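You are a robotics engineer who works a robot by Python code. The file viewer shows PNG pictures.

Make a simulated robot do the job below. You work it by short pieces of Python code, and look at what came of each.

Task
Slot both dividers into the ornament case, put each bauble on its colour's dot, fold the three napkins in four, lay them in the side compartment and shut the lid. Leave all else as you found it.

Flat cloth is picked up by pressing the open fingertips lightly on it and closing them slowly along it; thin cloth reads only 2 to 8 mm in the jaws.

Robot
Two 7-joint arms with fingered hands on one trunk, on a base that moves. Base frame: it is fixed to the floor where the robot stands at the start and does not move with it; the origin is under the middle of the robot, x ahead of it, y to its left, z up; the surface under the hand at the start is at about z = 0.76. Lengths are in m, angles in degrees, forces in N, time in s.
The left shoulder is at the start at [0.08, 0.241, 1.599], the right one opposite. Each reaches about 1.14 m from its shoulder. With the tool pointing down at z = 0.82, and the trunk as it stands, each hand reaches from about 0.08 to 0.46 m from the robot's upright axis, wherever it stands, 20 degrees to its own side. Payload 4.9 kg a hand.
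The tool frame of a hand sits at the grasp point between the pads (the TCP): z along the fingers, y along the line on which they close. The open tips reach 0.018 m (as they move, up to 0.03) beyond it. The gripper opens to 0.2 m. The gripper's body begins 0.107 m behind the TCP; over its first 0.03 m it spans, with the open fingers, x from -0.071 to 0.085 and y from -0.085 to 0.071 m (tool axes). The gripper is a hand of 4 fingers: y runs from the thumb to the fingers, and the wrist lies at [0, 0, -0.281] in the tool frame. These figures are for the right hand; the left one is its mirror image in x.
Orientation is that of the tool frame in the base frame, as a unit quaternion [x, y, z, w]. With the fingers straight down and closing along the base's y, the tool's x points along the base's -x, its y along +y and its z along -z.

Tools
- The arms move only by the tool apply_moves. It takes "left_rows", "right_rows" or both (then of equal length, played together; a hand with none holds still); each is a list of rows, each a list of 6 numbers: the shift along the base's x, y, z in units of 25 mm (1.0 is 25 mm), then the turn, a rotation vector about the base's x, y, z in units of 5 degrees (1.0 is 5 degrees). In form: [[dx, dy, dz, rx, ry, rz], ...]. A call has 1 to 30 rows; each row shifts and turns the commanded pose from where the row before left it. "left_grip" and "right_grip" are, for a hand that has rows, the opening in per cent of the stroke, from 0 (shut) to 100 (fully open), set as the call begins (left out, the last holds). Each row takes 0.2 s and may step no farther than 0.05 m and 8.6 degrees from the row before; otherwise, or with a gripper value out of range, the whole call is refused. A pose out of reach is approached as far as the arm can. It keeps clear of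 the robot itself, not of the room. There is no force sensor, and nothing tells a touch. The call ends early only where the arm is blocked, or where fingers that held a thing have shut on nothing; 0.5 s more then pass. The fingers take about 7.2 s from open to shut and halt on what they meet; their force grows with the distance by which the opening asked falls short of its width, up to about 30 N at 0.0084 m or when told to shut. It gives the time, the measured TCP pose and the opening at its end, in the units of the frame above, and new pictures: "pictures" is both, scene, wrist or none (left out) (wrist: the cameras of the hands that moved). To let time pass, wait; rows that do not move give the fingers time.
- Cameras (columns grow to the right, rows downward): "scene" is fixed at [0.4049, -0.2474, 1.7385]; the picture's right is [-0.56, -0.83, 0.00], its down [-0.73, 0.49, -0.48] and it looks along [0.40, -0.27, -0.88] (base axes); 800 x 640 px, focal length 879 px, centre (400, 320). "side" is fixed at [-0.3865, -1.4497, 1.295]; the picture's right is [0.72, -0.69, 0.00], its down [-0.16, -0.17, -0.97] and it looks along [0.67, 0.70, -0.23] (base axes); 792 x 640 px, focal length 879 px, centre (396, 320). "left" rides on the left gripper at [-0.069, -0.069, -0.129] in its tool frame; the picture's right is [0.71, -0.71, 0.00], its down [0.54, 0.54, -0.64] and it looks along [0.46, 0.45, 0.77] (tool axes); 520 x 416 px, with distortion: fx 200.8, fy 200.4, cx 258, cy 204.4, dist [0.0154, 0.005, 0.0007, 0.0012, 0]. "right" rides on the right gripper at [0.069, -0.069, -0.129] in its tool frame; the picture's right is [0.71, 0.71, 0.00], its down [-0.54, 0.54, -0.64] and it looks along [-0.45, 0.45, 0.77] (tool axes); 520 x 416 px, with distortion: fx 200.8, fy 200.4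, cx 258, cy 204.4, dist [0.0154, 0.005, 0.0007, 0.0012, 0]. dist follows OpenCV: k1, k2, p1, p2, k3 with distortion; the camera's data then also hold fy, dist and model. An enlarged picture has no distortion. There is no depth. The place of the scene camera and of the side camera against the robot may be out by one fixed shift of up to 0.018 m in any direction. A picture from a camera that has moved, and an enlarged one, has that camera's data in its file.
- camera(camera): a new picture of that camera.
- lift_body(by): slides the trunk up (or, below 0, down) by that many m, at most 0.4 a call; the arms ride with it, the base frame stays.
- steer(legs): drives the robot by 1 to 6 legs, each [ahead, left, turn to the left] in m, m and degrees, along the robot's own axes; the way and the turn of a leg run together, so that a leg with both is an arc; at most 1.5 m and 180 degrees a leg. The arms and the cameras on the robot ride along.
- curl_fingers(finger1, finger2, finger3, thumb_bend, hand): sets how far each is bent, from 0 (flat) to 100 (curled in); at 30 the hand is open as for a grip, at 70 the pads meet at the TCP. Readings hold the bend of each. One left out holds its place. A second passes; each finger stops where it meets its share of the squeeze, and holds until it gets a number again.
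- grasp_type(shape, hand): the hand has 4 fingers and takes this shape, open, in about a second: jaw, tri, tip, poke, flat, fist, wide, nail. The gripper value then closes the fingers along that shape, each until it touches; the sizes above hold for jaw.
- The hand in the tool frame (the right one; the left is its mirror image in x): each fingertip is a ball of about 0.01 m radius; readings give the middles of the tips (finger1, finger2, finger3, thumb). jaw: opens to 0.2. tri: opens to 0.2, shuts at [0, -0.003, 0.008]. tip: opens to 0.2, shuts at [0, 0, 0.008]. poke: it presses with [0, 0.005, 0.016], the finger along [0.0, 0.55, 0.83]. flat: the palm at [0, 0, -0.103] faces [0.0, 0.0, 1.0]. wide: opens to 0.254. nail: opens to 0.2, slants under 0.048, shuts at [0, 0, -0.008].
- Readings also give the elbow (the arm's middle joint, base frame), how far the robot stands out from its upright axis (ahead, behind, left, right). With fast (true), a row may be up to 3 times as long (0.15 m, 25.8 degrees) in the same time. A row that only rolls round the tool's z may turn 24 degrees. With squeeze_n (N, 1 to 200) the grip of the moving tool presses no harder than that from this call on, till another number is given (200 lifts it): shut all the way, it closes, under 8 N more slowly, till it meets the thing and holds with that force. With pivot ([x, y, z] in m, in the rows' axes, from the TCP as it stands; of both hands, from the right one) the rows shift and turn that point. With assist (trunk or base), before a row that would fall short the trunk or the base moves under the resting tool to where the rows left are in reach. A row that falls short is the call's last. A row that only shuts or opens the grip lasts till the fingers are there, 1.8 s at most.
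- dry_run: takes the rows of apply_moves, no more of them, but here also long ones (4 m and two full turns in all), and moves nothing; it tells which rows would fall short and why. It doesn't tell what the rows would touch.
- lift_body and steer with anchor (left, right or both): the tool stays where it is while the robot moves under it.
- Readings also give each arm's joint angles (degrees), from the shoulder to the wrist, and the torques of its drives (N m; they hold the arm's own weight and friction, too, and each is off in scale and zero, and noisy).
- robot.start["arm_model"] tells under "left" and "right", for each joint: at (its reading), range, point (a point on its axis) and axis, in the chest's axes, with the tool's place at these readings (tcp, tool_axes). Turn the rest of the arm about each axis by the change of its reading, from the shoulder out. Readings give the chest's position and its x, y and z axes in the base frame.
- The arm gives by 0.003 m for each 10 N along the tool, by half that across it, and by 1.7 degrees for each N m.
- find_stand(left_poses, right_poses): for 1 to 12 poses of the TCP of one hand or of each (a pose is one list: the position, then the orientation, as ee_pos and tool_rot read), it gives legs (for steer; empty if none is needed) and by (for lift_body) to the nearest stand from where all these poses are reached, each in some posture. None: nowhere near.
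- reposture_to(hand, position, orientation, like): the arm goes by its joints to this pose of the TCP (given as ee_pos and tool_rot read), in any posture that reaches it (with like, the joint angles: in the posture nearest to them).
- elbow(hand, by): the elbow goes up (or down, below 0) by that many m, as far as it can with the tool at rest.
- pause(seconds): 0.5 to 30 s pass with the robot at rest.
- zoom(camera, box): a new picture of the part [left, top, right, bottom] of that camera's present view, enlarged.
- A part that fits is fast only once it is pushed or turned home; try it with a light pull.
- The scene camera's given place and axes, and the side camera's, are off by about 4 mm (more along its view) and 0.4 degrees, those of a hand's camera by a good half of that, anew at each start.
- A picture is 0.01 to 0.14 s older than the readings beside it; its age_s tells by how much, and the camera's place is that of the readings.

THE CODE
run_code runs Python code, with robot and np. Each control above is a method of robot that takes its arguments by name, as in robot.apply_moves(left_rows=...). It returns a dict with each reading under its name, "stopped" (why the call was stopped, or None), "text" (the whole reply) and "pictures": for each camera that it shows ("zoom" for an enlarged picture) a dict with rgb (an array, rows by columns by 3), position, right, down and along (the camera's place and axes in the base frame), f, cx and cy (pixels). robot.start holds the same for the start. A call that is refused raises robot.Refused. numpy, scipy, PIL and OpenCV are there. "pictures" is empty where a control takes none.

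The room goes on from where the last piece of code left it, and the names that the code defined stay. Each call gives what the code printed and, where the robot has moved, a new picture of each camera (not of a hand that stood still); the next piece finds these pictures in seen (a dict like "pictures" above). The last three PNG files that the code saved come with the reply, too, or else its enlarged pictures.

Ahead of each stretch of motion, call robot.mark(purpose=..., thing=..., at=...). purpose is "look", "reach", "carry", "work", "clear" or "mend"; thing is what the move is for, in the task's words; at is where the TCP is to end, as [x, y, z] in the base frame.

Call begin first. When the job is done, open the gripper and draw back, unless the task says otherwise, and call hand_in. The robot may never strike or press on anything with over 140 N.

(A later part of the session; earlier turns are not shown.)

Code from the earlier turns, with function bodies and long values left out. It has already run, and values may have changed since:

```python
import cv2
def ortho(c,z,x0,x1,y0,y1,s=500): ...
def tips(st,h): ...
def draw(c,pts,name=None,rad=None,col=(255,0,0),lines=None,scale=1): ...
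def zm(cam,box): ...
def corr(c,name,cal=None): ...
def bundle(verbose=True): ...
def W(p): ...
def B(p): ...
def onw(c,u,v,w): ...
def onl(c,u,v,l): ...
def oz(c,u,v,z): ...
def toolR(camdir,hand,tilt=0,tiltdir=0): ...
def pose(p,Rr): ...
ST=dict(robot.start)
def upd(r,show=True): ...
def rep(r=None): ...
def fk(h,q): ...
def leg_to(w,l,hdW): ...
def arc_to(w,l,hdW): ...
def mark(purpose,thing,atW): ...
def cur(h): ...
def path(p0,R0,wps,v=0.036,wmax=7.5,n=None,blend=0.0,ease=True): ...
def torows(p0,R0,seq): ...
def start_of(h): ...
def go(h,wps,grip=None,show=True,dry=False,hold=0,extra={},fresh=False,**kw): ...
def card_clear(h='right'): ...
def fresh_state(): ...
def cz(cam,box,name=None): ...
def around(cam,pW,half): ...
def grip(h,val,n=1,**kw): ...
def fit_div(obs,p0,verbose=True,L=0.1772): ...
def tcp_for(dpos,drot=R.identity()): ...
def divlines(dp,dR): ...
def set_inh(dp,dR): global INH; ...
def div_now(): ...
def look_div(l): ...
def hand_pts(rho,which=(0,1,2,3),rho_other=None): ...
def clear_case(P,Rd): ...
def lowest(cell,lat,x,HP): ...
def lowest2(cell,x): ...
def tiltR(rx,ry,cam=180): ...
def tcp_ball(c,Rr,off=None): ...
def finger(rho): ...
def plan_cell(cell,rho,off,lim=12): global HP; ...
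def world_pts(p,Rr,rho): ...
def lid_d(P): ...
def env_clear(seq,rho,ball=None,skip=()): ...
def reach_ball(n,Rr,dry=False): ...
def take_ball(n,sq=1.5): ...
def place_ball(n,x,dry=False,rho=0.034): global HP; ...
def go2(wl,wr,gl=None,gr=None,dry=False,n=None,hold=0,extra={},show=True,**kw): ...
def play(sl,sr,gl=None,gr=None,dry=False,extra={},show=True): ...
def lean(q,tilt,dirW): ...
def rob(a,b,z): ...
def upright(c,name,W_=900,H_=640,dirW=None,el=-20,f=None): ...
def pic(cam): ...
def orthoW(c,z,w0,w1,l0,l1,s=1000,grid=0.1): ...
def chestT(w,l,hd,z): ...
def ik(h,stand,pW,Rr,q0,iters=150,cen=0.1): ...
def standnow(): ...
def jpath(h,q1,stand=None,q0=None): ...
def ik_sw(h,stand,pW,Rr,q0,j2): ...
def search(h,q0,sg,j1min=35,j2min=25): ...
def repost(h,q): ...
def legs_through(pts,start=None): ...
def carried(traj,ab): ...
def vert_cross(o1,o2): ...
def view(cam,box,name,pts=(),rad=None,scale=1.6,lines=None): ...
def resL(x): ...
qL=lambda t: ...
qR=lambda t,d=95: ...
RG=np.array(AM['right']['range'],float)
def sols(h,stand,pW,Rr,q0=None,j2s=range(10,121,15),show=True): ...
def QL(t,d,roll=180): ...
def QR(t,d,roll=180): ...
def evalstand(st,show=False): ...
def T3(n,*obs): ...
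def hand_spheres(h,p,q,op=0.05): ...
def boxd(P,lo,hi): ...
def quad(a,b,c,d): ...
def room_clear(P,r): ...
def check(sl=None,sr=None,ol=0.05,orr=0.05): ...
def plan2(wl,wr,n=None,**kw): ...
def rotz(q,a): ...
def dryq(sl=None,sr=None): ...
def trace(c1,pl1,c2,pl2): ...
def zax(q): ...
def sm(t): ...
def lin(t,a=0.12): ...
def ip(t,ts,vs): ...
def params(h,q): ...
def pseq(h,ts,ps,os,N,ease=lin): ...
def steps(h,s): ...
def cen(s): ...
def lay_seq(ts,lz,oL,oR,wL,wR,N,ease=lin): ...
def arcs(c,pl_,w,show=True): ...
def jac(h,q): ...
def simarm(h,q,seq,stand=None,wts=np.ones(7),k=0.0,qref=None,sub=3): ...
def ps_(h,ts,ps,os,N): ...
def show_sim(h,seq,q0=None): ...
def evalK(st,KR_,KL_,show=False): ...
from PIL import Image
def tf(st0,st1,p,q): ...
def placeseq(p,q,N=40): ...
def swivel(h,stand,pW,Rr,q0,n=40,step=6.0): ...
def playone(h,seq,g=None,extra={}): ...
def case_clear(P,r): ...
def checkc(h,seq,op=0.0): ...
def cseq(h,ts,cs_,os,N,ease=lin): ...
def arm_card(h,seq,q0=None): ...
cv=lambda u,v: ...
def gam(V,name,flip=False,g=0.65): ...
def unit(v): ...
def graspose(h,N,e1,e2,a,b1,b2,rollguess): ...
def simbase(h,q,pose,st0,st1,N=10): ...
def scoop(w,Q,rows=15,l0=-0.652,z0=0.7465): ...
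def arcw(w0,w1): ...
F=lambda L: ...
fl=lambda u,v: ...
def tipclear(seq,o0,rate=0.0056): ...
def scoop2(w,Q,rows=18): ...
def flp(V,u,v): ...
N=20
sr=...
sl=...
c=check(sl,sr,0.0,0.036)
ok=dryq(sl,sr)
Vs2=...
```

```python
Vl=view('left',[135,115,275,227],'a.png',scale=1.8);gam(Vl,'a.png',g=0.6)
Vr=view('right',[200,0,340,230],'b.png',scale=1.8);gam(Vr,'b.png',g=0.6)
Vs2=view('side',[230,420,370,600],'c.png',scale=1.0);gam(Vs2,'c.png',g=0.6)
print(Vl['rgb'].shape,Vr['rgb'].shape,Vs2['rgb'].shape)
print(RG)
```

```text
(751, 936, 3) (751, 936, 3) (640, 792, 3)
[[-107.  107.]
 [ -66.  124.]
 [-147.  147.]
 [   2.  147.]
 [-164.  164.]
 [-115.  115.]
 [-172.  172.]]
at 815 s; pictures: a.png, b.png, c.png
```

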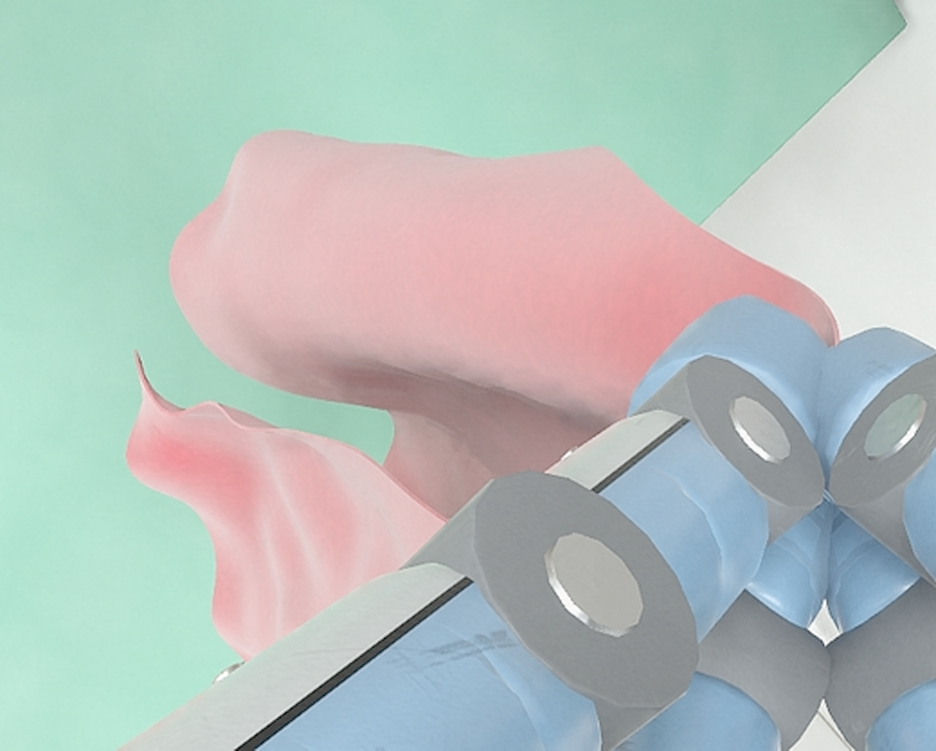

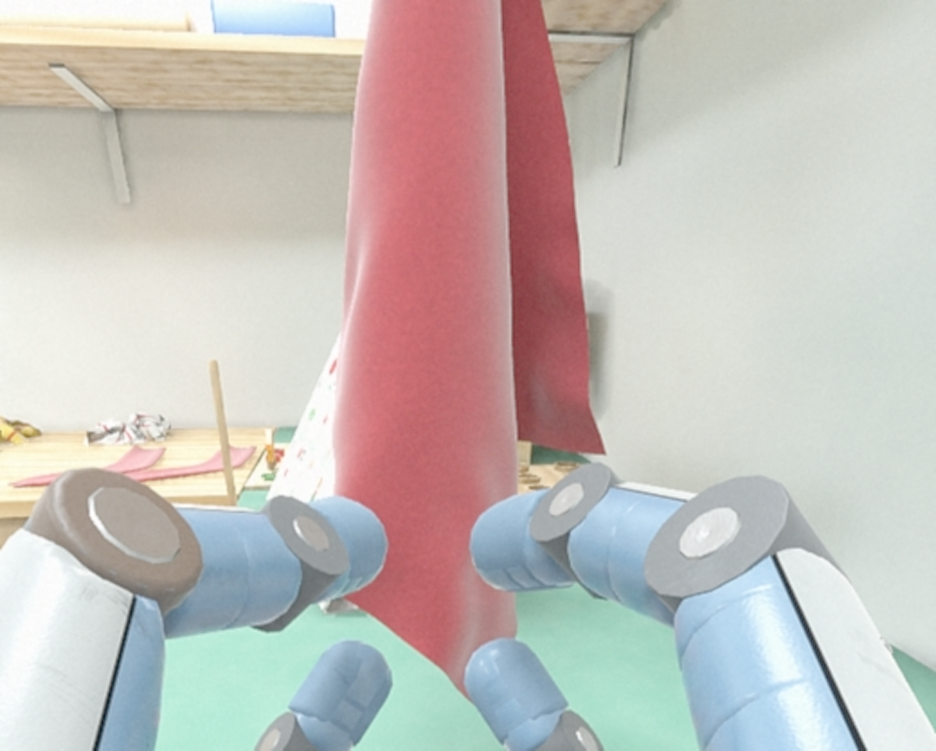

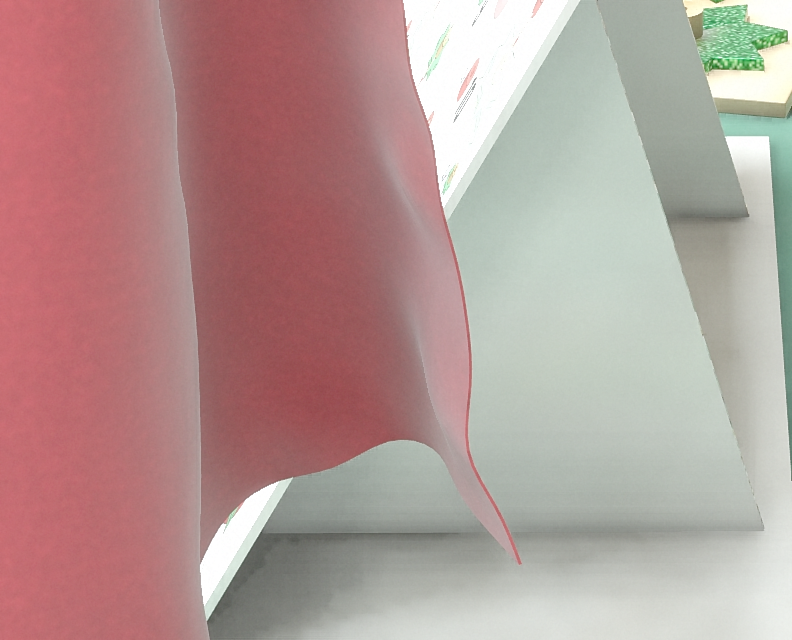

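```python
cC=T3('free corner',(Vs2,521,564),(Vr,605,455),(Vl,602,146))
print('hem up');hu=trace(Vs2,[(490,497),(468,445),(470,350),(452,235),(432,140),(408,50)],Vr,[(605,455),(590,410),(585,340),(578,260),(570,160),(555,70),(540,0)])
print('hem low');hl=trace(Vs2,[(480,520),(455,475),(430,445),(400,440),(330,470),(250,492)],Vl,[(602,146),(550,154),(500,159),(440,151),(350,141),(280,130),(250,138),(230,180),(185,225),(169,265)])
for z in(0.93,0.95,0.97):print('curled',oz(Vl,138,350,z).round(3),oz(Vl,126,460,z).round(3),oz(Vl,215,570,z-0.02).round(3))
```

```text
free corner [ 0.8168 -0.5575  0.9389] [ 5.8 11.7 16.6] d from L 0.271 R 0.235
hem up
(490, 497) [ 0.8018 -0.5494  0.947 ] 0.1
(468, 445) [ 0.7972 -0.5496  0.9589] 0.1
(470, 350) [ 0.7958 -0.5427  0.9782] 0.2
(452, 235) [ 0.7915 -0.5396  1.0032] 0.1
(432, 140) [ 0.7871 -0.5391  1.0249] 0.1
(408, 50) [ 0.7826 -0.54    1.0454] 0.1
hem low
(480, 520) [ 0.7931 -0.5274  0.9284] 0.0
(455, 475) [ 0.7861 -0.5232  0.9367] 0.0
(430, 445) [ 0.7783 -0.517   0.9401] 0.0
(400, 440) [ 0.7671 -0.5044  0.9337] 0.0
(330, 470) [ 0.7493 -0.504   0.9237] 0.2
(250, 492) [ 0.7304 -0.5069  0.9175] 0.0
curled [ 0.699 -0.521  0.93 ] [ 0.677 -0.539  0.93 ] [ 0.672 -0.578  0.91 ]
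curled [ 0.697 -0.52   0.95 ] [ 0.676 -0.538  0.95 ] [ 0.672 -0.575  0.93 ]
curled [ 0.695 -0.52   0.97 ] [ 0.675 -0.536  0.97 ] [ 0.671 -0.571  0.95 ]
at 815 s; pictures: none, as the robot has not moved
```

```python
cC=T3('free corner',(Vs2,521,564),(Vr,605,455))
def sq(h,P,N=10):
    Q=QL if h=='left' else QR;out=[]
    for a,b in zip(P[:-1],P[1:]):
        for i in range(1,N+1):
            t=i/N;out.append((np.array(a[0])*(1-t)+np.array(b[0])*t,Q(*(np.array(a[1])*(1-t)+np.array(b[1])*t))))
    return out
for lean_,d_,rl in[(66,18,0),(66,25,-10),(72,20,-15),(60,30,0)]:
    P=[((0.715,-0.57,1.19),(45,8,50)),((0.715,-0.57,1.19),(45,8,25)),((0.61,-0.625,1.06),(72,15,15)),((0.605,-0.678,0.94),(lean_,d_,15)),((0.605,-0.462,0.847),(lean_,d_,15)),((0.625,-0.644,0.79),(lean_,d_,rl))]
    Qs,e=simarm('left',ST['left_joint angles'],sq('left',P));print(lean_,d_,rl);print(Qs[9::10].round(0))
```

```text
free corner [ 0.8088 -0.5501  0.9321] [0.2 0.2] d from L 0.275 R 0.237
66 18 0
[[  24.  115. -109.  118.   53.  -44. -116.]
 [  23.   86. -129.  134.  -16.  -84.  -97.]
 [  15.   73. -133.  124.  -15.  -88.  -96.]
 [  29.   78. -144.  106.  -29.  -62.  -80.]
 [  10.   66. -142.  102.  -22.  -78.  -98.]]
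66 25 -10
[[  24.  115. -109.  118.   53.  -44. -116.]
 [  23.   86. -129.  134.  -16.  -84.  -97.]
 [  13.   70. -130.  122.  -13.  -96.  -96.]
 [  28.   76. -142.  107.  -23.  -69.  -83.]
 [   5.   66. -141.  101.  -15.  -85. -105.]]
72 20 -15
[[  24.  115. -109.  118.   53.  -44. -116.]
 [  23.   86. -129.  134.  -16.  -84.  -97.]
 [  14.   70. -135.  121.  -22.  -93.  -95.]
 [  27.   76. -147.  104.  -34.  -69.  -76.]
 [   5.   66. -145.   99.  -24.  -86. -106.]]
60 30 0
[[  24.  115. -109.  118.   53.  -44. -116.]
 [  23.   86. -129.  134.  -16.  -84.  -97.]
 [  12.   69. -125.  122.   -3.  -98.  -97.]
 [  28.   76. -137.  108.  -12.  -69.  -89.]
 [   8.   64. -135.  102.   -8.  -85. -101.]]
at 815 s; pictures: none, as the robot has not moved
```

```python
N=9
sr=pseq('right',[0,1],[start_of('right')[0],(0.805,-0.70,0.93)],[params('right',start_of('right')[1]),(102,90,0)],N)
sl=pseq('left',[0,1],[start_of('left')[0],(0.715,-0.57,1.19)],[params('left',start_of('left')[1]),(45,8,22)],N)
print(params('right',start_of('right')[1]),steps('left',sl),steps('right',sr));c=check(sl,sr,0.0,0.036);ok=dryq(sl,sr)
if ok and min(v[0] for v in c.values())>0.02:
    mark('reach','red napkin',(0.805,-0.585,0.95))
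    play(sl,sr)
    upd(robot.pause(seconds=1.5),False)
    Vl=view('left',[135,95,295,223],'a.png',scale=1.8);gam(Vl,'a.png',g=0.6)
    Vr=view('right',[190,40,330,190],'b.png',scale=1.8);gam(Vr,'b.png',g=0.6)
    Vs2=view('side',[230,440,390,640],'c.png',scale=1.0);gam(Vs2,'c.png',g=0.6)
```

```text
(np.float64(101.99999999999999), np.float64(84.00000000000001), np.float64(360.0)) (np.float64(0.0), np.float64(3.5)) (np.float64(0.016), np.float64(45.6))
clear: {'Lshelf': (0.053, 8)}
9 right hand would fall short: row 5, 6, 7, 8, 9 (row 5: joint 5, 7 at its end (1 is at the shoulder); short by 0.012 m and 32.0 degrees; another posture of the arm reaches the last pose; with assist the robot looks for a place from which the rows are in reach)
at 816 s; pictures: scene, side
```

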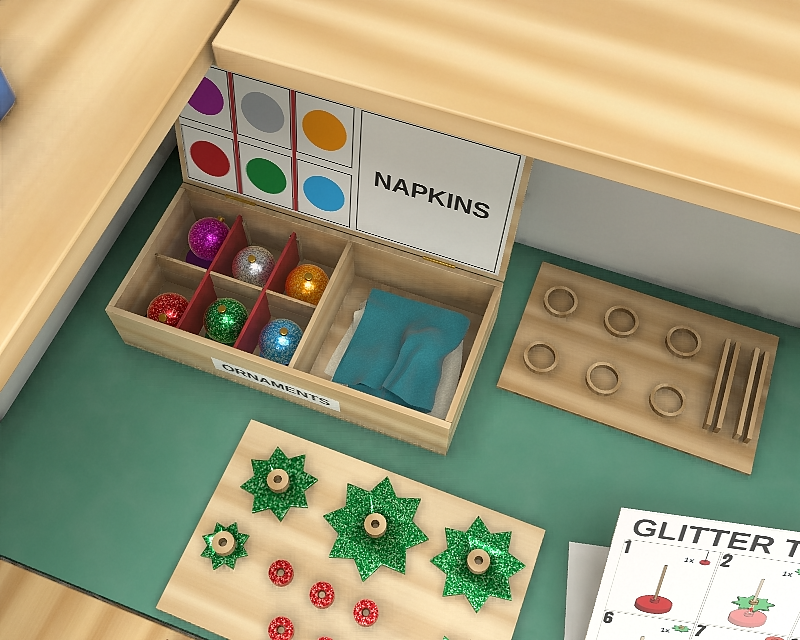

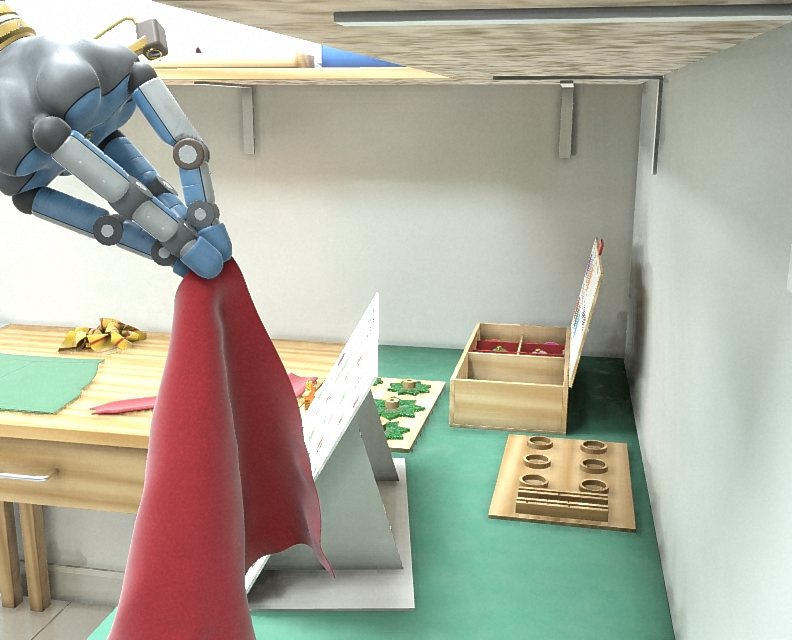

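```python
def tseq(h,ts,ps,os,N,ease=lin):
    "TCP waypoints; start added, angles unwrapped"
    p,q=start_of(h);o=list(params(h,q));o[2]=os[0][2]+((o[2]-os[0][2]+180)%360-180);o[1]=os[0][1]+((o[1]-os[0][1]+180)%360-180)
    return pseq(h,ts,[p]+list(ps),[o]+list(os),N,ease)
sr=tseq('right',[0,1],[(0.805,-0.70,0.93)],[(102,90,0)],N)
print(steps('left',sl),steps('right',sr));c=check(sl,sr,0.0,0.036);ok=dryq(sl,sr)
if ok and min(v[0] for v in c.values())>0.02:
    mark('reach','red napkin',(0.805,-0.585,0.95))
    play(sl,sr)
    upd(robot.pause(seconds=1.5),False)
    Vl=view('left',[135,95,295,223],'a.png',scale=1.8);gam(Vl,'a.png',g=0.6)
    Vr=view('right',[190,40,330,190],'b.png',scale=1.8);gam(Vr,'b.png',g=0.6)
    Vs2=view('side',[230,440,390,640],'c.png',scale=1.0);gam(Vs2,'c.png',g=0.6)
```

```text
(np.float64(0.0), np.float64(3.5)) (np.float64(0.016), np.float64(0.8))
clear: {'Lshelf': (0.053, 8)}
9 every row is in reach
ok t 818.9 chest 1.3931
  left tcp [ 0.7147 -0.5696  1.1902] err mm [-0.3  0.4  0.2] rot 0.4 grip 0.0 elbow [ 0.211 -0.353  1.532] q [25.3, 109.3, -104.0, 119.0, 52.5, -49.4, -123.2]
  right tcp [ 0.8046 -0.6995  0.9293] err mm [-0.4  0.5 -0.7] rot 0.2 grip 0.036 elbow [ 0.405 -1.07   0.947] q [15.8, 1.0, 14.9, 84.5, 103.2, -78.1, 37.3]
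at 824 s; pictures: scene, right, left, side, a.png, b.png, c.png
```

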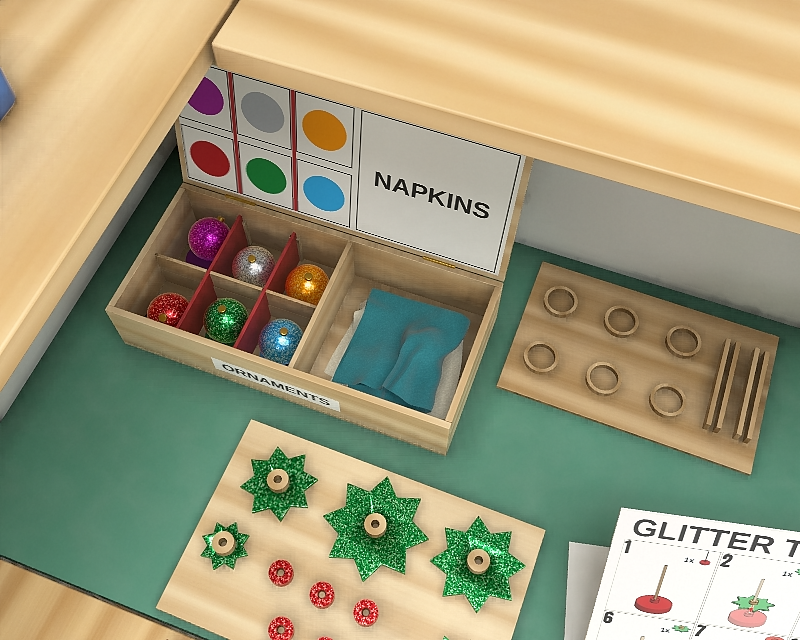

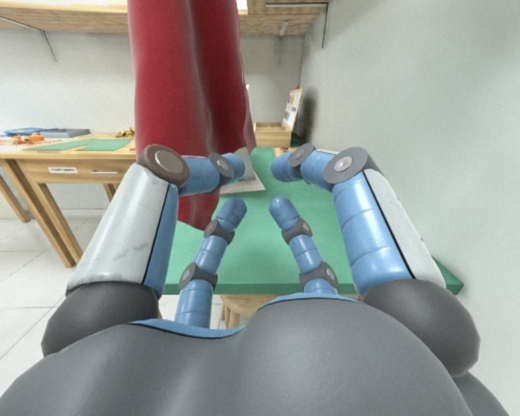

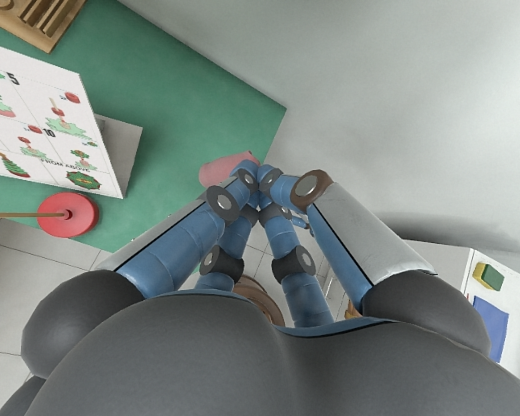

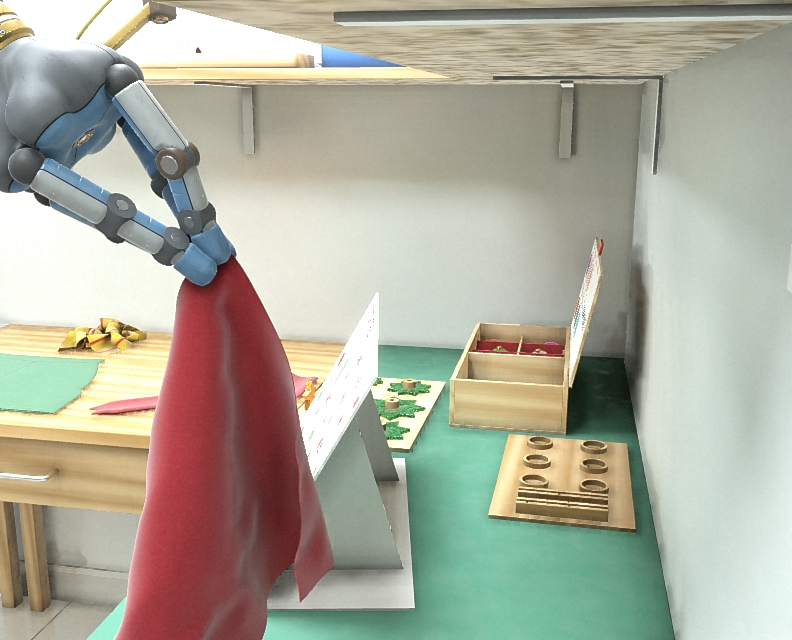

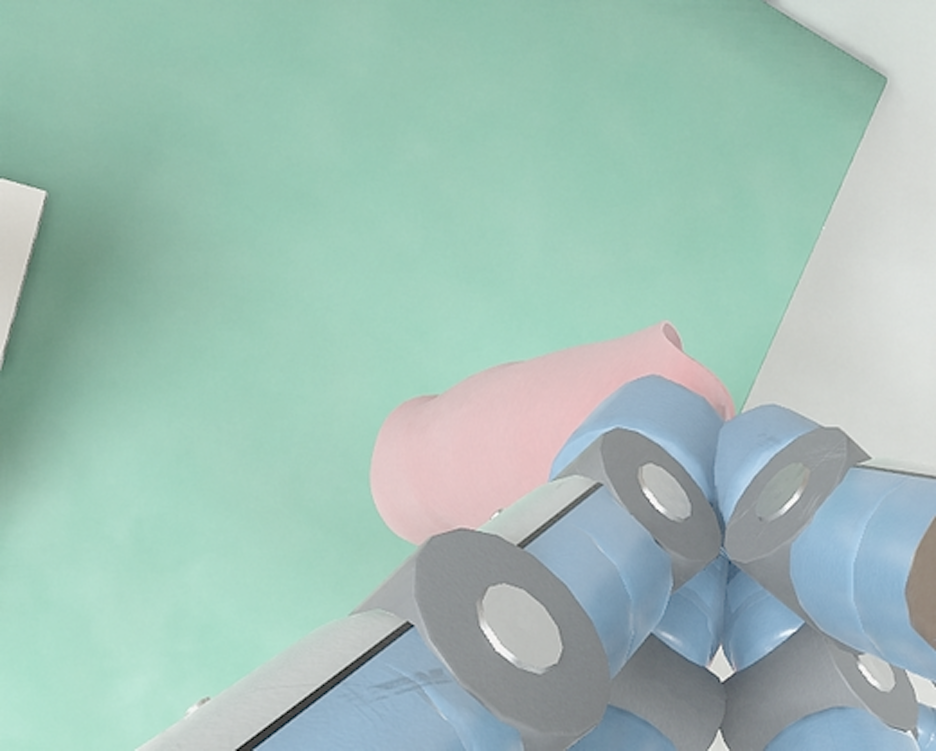

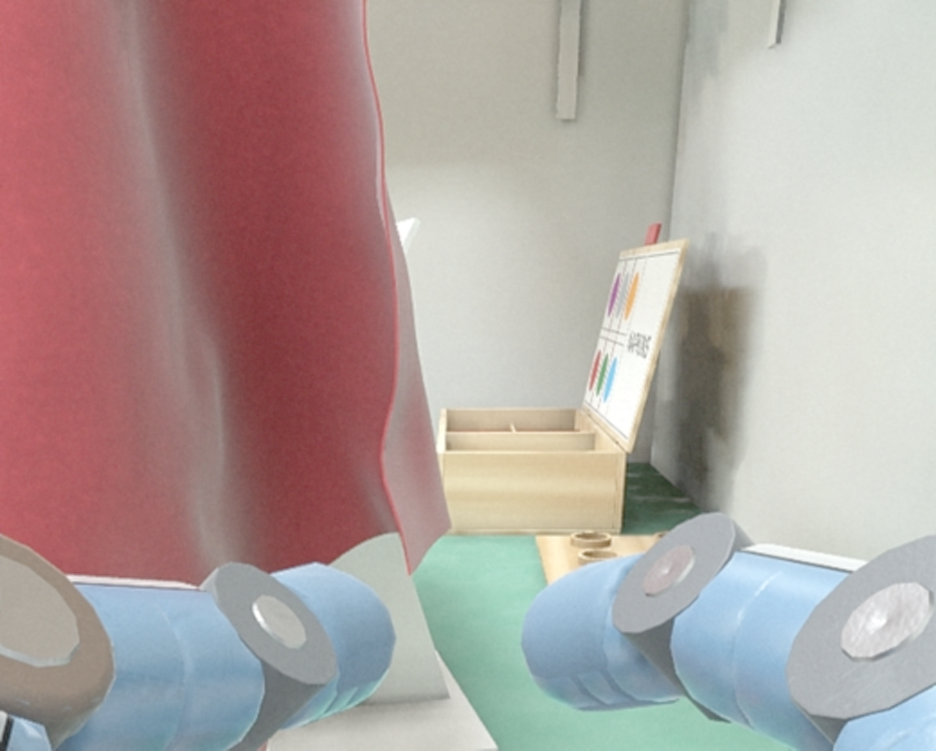

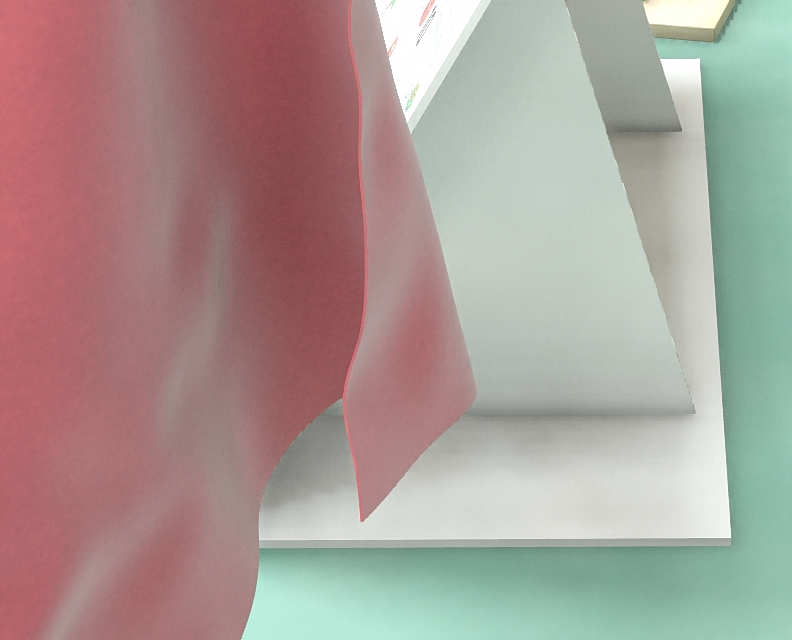

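```python
cC=T3('free corner',(Vs2,362,521),(Vr,411,575))
cB=T3('low hem bend',(Vs2,477,400),(Vr,451,528))
print('hem up');hu=trace(Vs2,[(353,460),(344,402),(364,320),(364,220),(360,100)],Vr,[(411,575),(400,530),(382,465),(395,380),(395,280),(383,200),(380,120),(365,30)])
print('hem low');hl=trace(Vs2,[(390,487),(420,452),(450,423)],Vr,[(411,575),(425,556),(440,540),(451,528)])
c,z,o=graspose('right',cC,cB-cC,hu[1]-cC,20,0.02,0.018,0)
```

```text
free corner [ 0.7942 -0.5949  0.9357] [0.3 0.3] d from L 0.268 R 0.105
low hem bend [ 0.8043 -0.5331  0.934 ] [0.1 0.1] d from L 0.274 R 0.167
hem up
(353, 460) [ 0.791  -0.591   0.9487] 0.1
(344, 402) [ 0.7876 -0.5864  0.9605] 0.0
(364, 320) [ 0.7907 -0.5799  0.9781] 0.0
(364, 220) [ 0.7912 -0.5797  1.0031] 0.1
(360, 100) [ 0.7887 -0.5727  1.0293] 0.0
hem low
(390, 487) [ 0.793  -0.5694  0.9293] 0.4
(420, 452) [ 0.7918 -0.5402  0.9219] 0.4
(450, 423) [ 0.7976 -0.5339  0.9272] 0.0
lean 108 dir 87 roll 18 centre [ 0.793  -0.5696  0.9517] normal [ 0.94 -0.15  0.3 ]
at 824 s; pictures: none, as the robot has not moved
```

```python
cC2=np.array([0.7935,-0.570,0.9525]);oC=(105,83,10);zC=zax(QR(*oC))
sr=cseq('right',[0,0.5,1],[cC2-0.05*zC,cC2],[oC,oC],9)
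print(steps('right',sr));c=check(None,sr,0.0,0.036);ok=dryq(None,sr)
if ok:
    playone('right',sr,g=16)
    Vr=view('right',[205,125,315,213],'b.png',scale=1.8);gam(Vr,'b.png',g=0.6)
    Vs2=view('side',[230,440,390,640],'c.png',scale=1.0);gam(Vs2,'c.png',g=0.6)
```

```text
(np.float64(0.022), np.float64(4.9))
clear: {'Lshelf': (0.054, 8)}
9 every row is in reach
ok t 830.2 right tcp [ 0.7921 -0.577   0.9495] err mm [-0.4  0.7 -0.9] grip 0.0315 elbow [ 0.404 -1.055  0.947] q [7.5, 1.6, 6.2, 84.7, 111.1, -55.7, 19.6] chest 1.3931
at 832 s; pictures: scene, right, side, b.png, c.png
```

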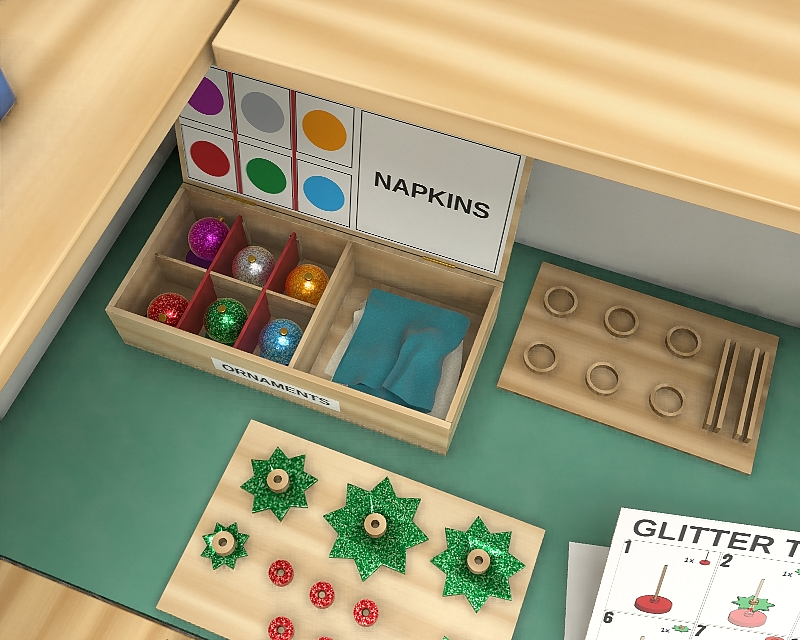

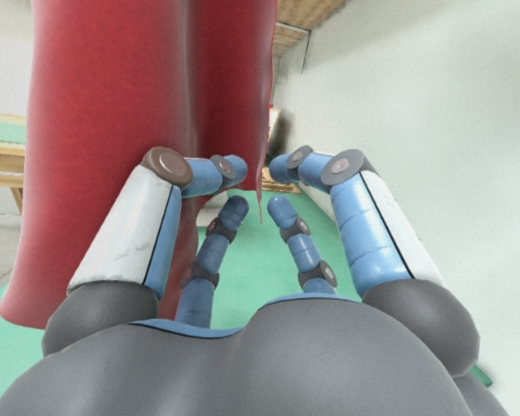

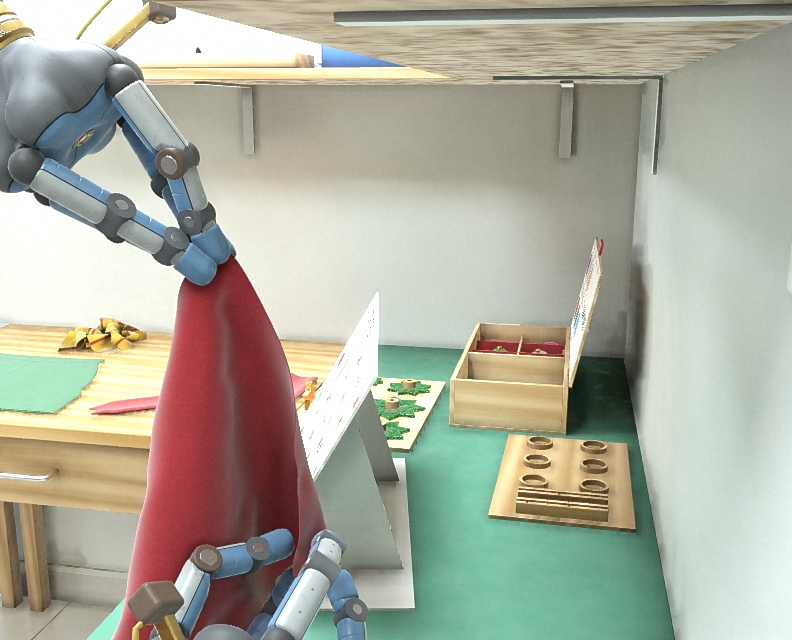

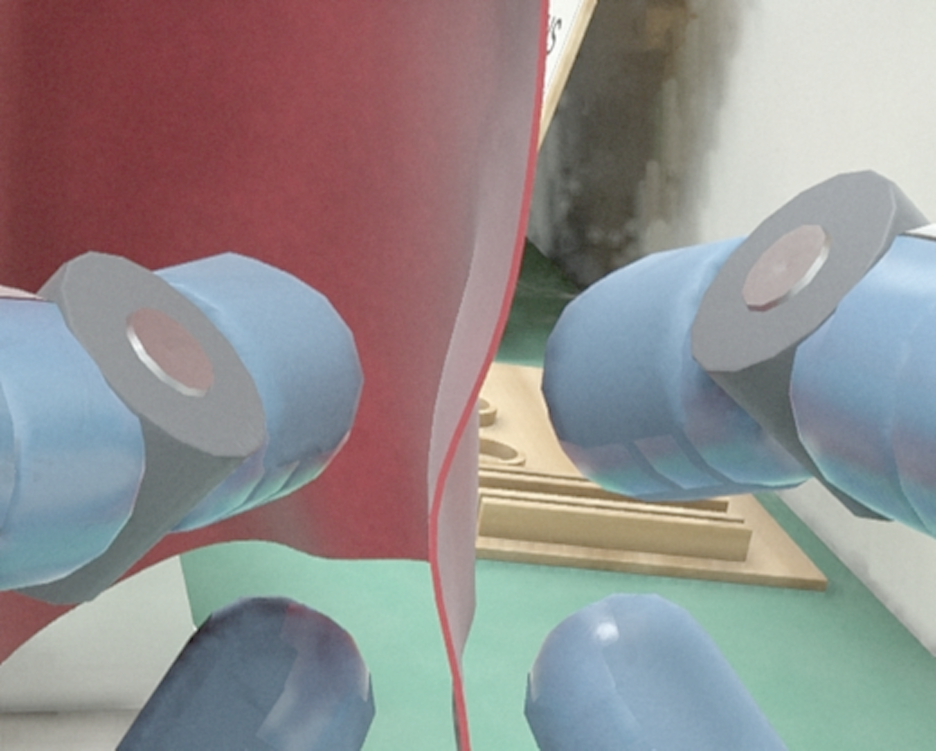

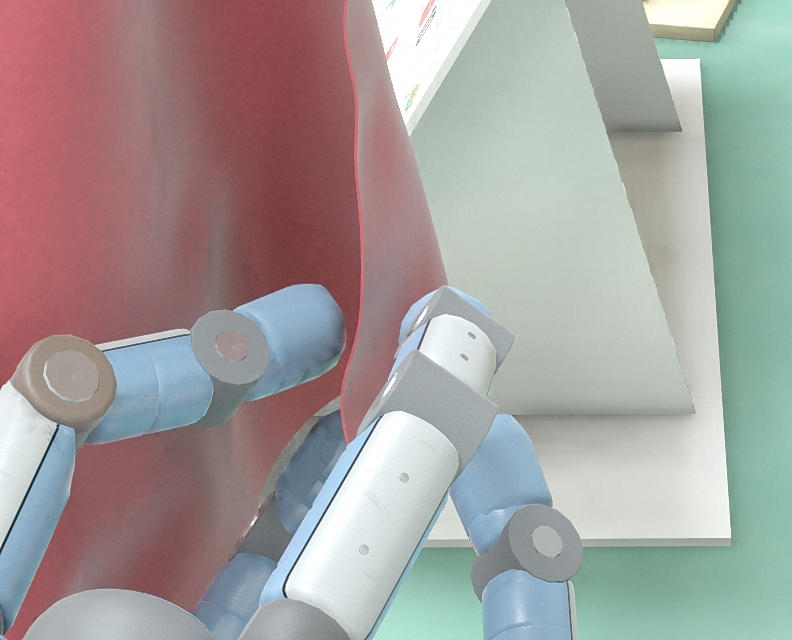

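```python
grip('right',0,n=4,squeeze_n=12)
N=22
sl=cseq('left',[0,0.5,1],[(0.660,-0.60,1.135),(0.610,-0.625,1.065)],[(57,11,12),(70,15,3)],N)
sr=cseq('right',[0,0.5,1],[(0.835,-0.60,0.99),(0.846,-0.627,1.065)],[(80,88,48),(50,92,90)],N)
print([round(float(np.linalg.norm(cen(a)-cen(b))),3) for a,b in zip([start_of('left')]+sl,[start_of('right')]+sr)])
print(steps('left',sl),steps('right',sr));c=check(sl,sr,0.0,0);show_sim('left',sl);show_sim('right',sr);arm_card('right',sr);ok=dryq(sl,sr)
Vr=view('right',[205,125,315,213],'b.png',scale=1.8);gam(Vr,'b.png',g=0.6)
```

```text
None t 838.5 tcp [ 0.7918 -0.5772  0.9494] grip 0.0 [65.0, 66.0, 66.0, 70.0] [[0.0104, 0.0019, 0.0129], [-0.0009, 0.0098, 0.0131], [-0.0113, -0.0018, 0.0127], [0.0002, -0.011, 0.0106]]
[0.243, 0.243, 0.242, 0.24, 0.238, 0.236, 0.235, 0.233, 0.231, 0.23, 0.229, 0.227, 0.226, 0.225, 0.224, 0.224, 0.224, 0.225, 0.227, 0.23, 0.233, 0.235, 0.236]
(np.float64(0.01), np.float64(1.6)) (np.float64(0.01), np.float64(5.7))
clear: {'Lshelf': (0.055, 0), 'Rshelf': (0.073, 21)}
left end [  24.   87. -128.  136.  -12.  -84. -111.] elbow [ 0.22 -0.34  1.34] min margin [ 79.  15.  19.  10. 111.  31.  48.] J2 range 87.0 109.0
right end [  19.   24.   -1.  108.   46. -102.    2.] elbow [ 0.55 -0.99  1.  ] min margin [ 88.  68. 139.  39.  53.  13. 151.] J2 range 2.0 24.0
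arm-card 0.491 arm-shelf 0.079
22 every row is in reach
at 839 s; pictures: scene, right, side, b.png
```

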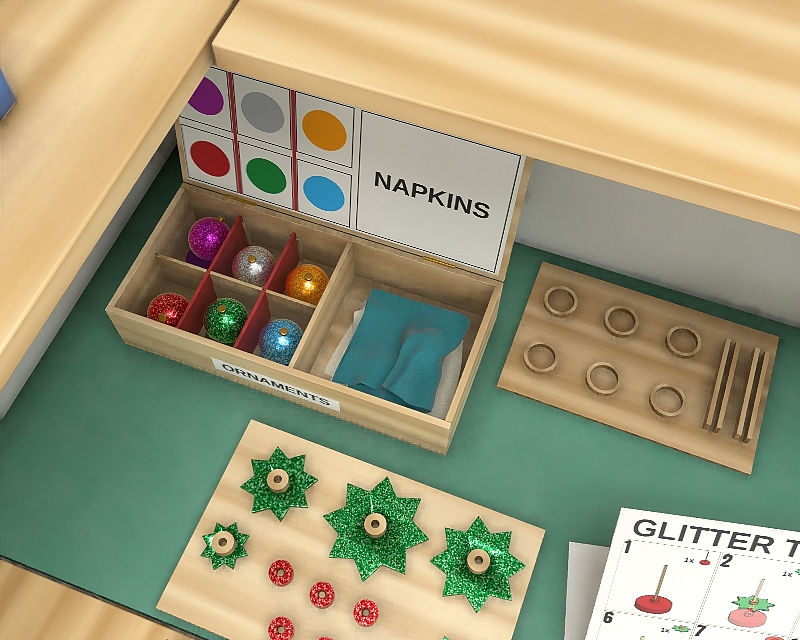

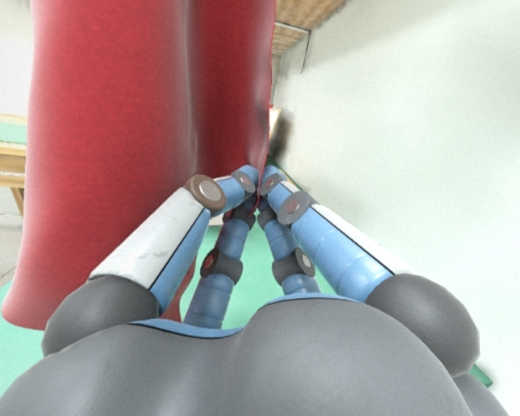

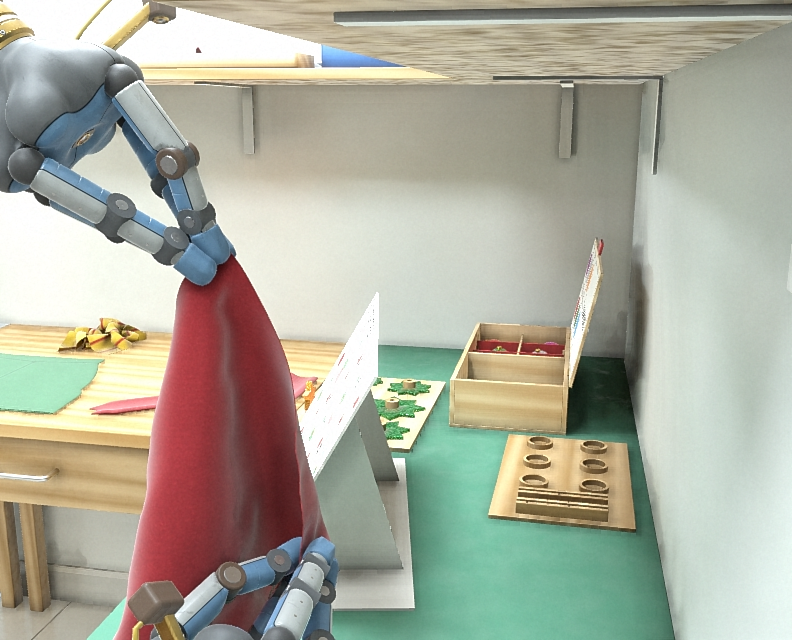

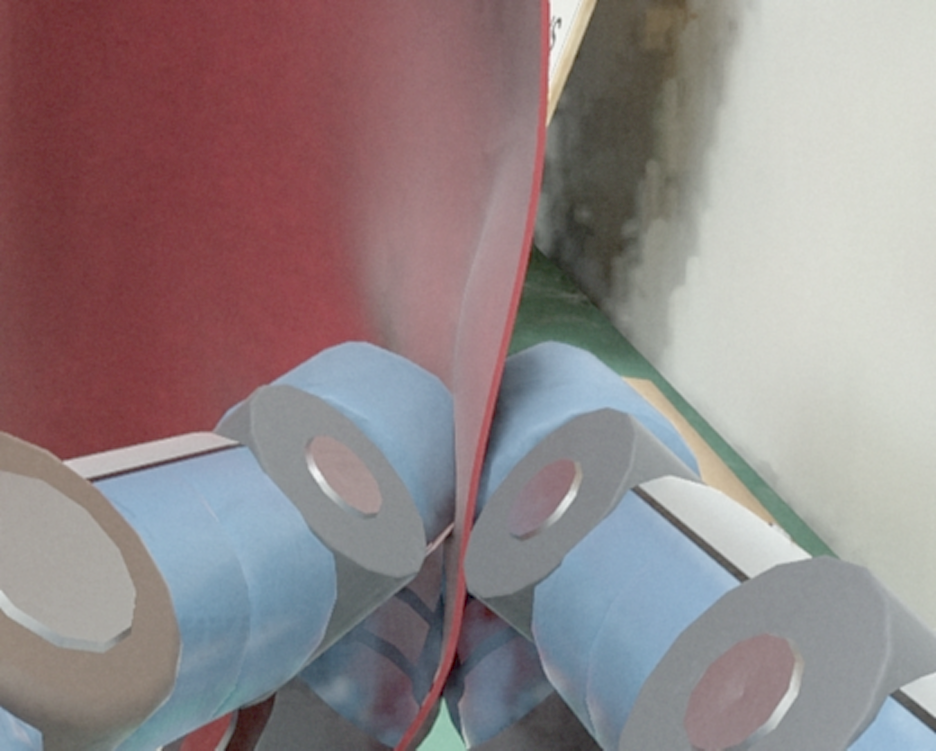

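```python
mark('work','red napkin',sr[-1][0])
play(sl,sr)
L=pic('left');R_=pic('right')
Image.fromarray(cv2.resize(L['rgb'],None,fx=1.8,fy=1.8,interpolation=cv2.INTER_CUBIC)).save('a.png')
Image.fromarray(cv2.resize(R_['rgb'],None,fx=1.8,fy=1.8,interpolation=cv2.INTER_CUBIC)).save('b.png')
```

```text
ok t 844.6 chest 1.3931
  left tcp [ 0.6026 -0.6266  1.0688] err mm [-0.2  0.4  1.1] rot 0.3 grip 0.0 elbow [ 0.227 -0.34   1.342] q [23.0, 86.7, -127.9, 136.9, -12.5, -84.5, -110.3]
  right tcp [ 0.8461 -0.6324  1.0692] err mm [-0.1  0.7 -0.9] rot 0.3 grip 0.0 elbow [ 0.552 -0.99   0.999] q [18.3, 23.4, 0.3, 110.1, 45.9, -102.8, 1.9]
at 845 s; pictures: scene, right, left, side, a.png, b.png
```

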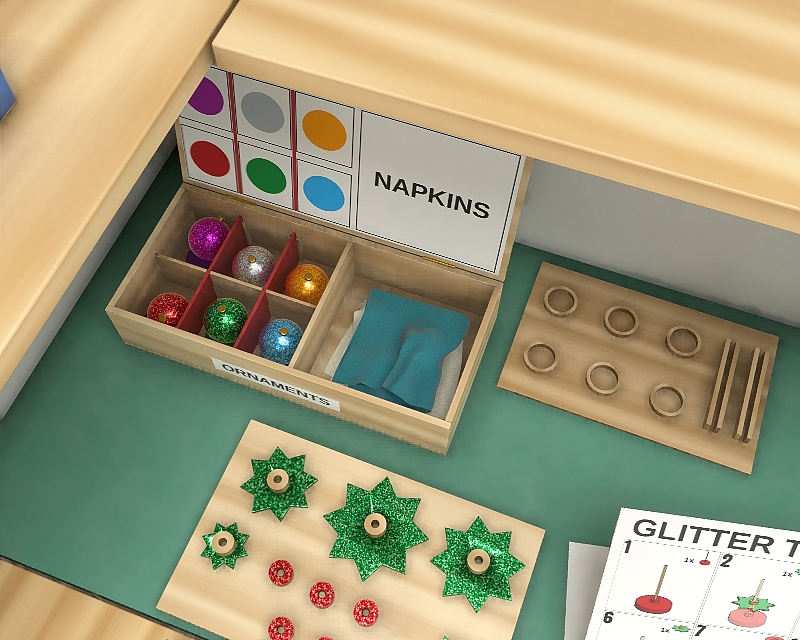

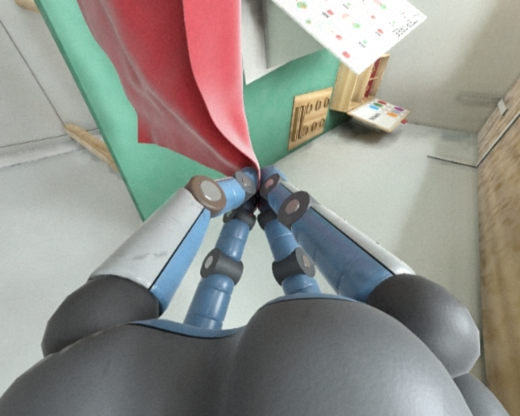

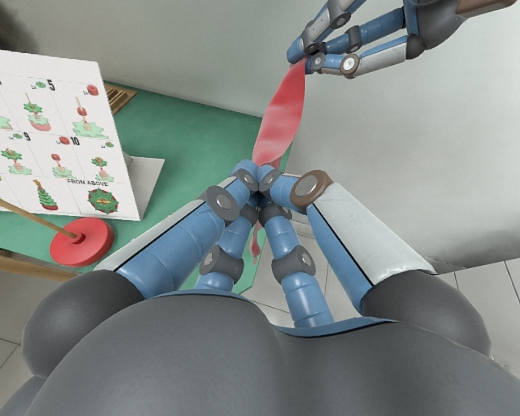

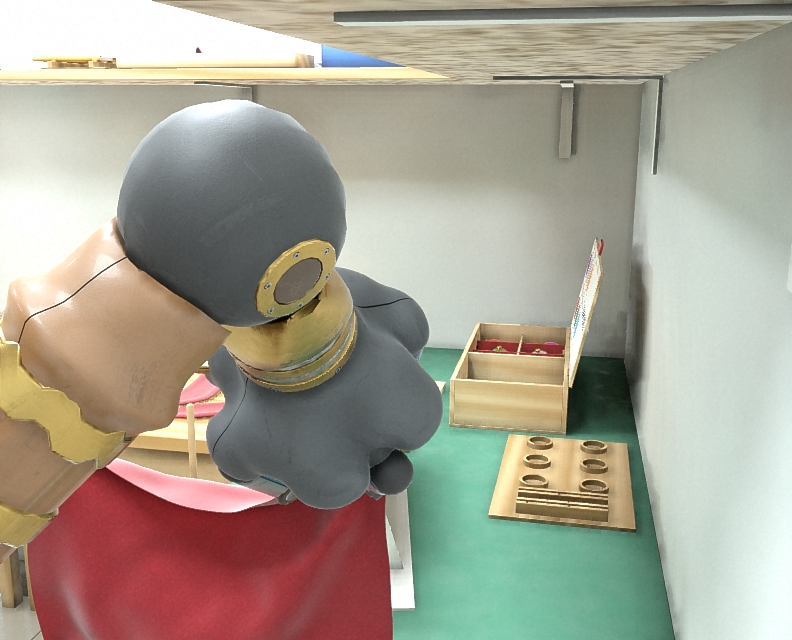

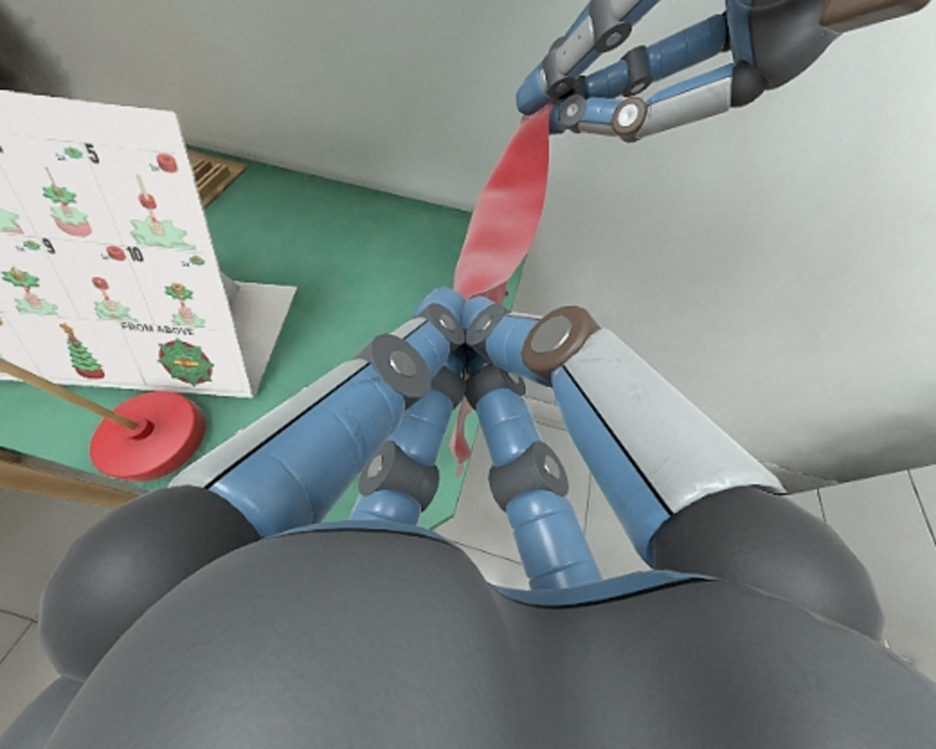

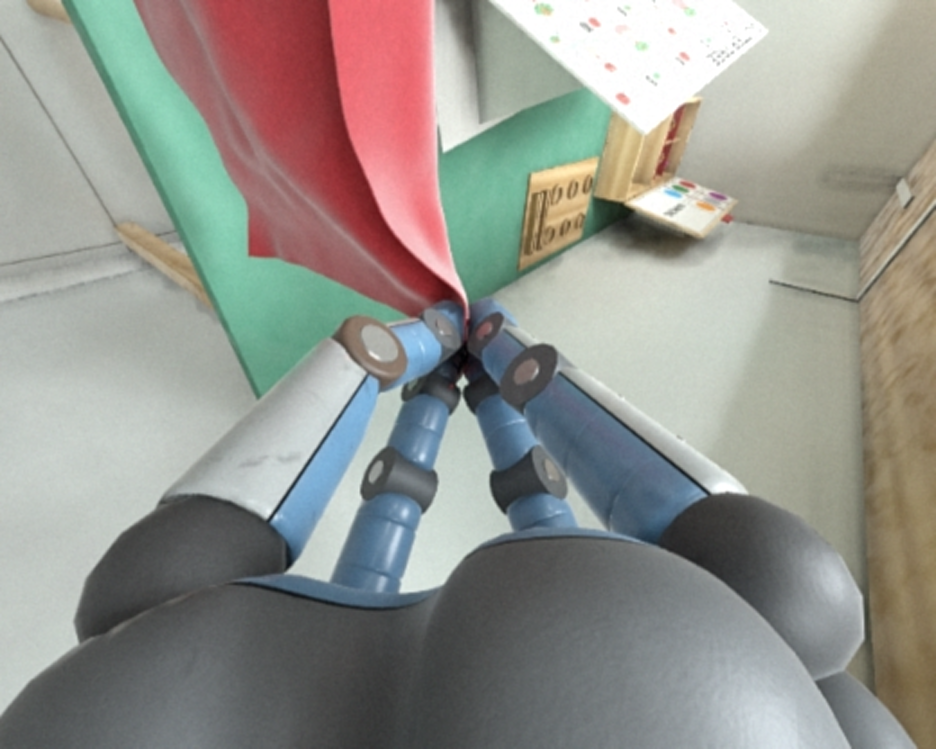

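```python
print(oz(R_,248/1.8,256/1.8,0.81).round(3),oz(L,460/1.8,475/1.8,0.81).round(3))
lz=[(-0.676,1.03),(-0.678,0.94),(-0.615,0.878),(-0.53,0.852),(-0.462,0.847)]
sl,sr=lay_seq([0,0.16,0.38,0.6,0.82,1],lz,[(68,17,-8),(66,19,-20),(65,20,-28),(64,20,-32),(64,20,-34)],[(48,92,90)]+[(45,92,90)]*4,[0.610]*5,[0.848]*5,24)
print(steps('left',sl),steps('right',sr));c=check(sl,sr,0.0,0);show_sim('left',sl);show_sim('right',sr);arm_card('right',sr);ok=dryq(sl,sr)
```

```text
[ 0.876 -0.617  0.81 ] [ 0.607 -0.634  0.81 ]
(np.float64(0.022), np.float64(3.1)) (np.float64(0.022), np.float64(0.9))
clear: {'Ltable': (0.049, 22), 'Rtable': (0.071, 21), 'Rshelf': (0.076, 0)}
left end [  22.   83. -147.  108.  -23.  -66. -123.] elbow [ 0.22 -0.35  1.31] min margin [ 84.  37.   0.  11. 141.  22.  49.] J2 range 79.0 87.0
right end [  7.  27.  -6.  74.  38. -71.  -7.] elbow [ 0.55 -0.94  1.02] min margin [ 86.  81. 141.  37. 118.  11. 160.] J2 range 15.0 27.0
arm-card 0.295 arm-shelf 0.082
24 every row is in reach
at 850 s; pictures: scene, side
```

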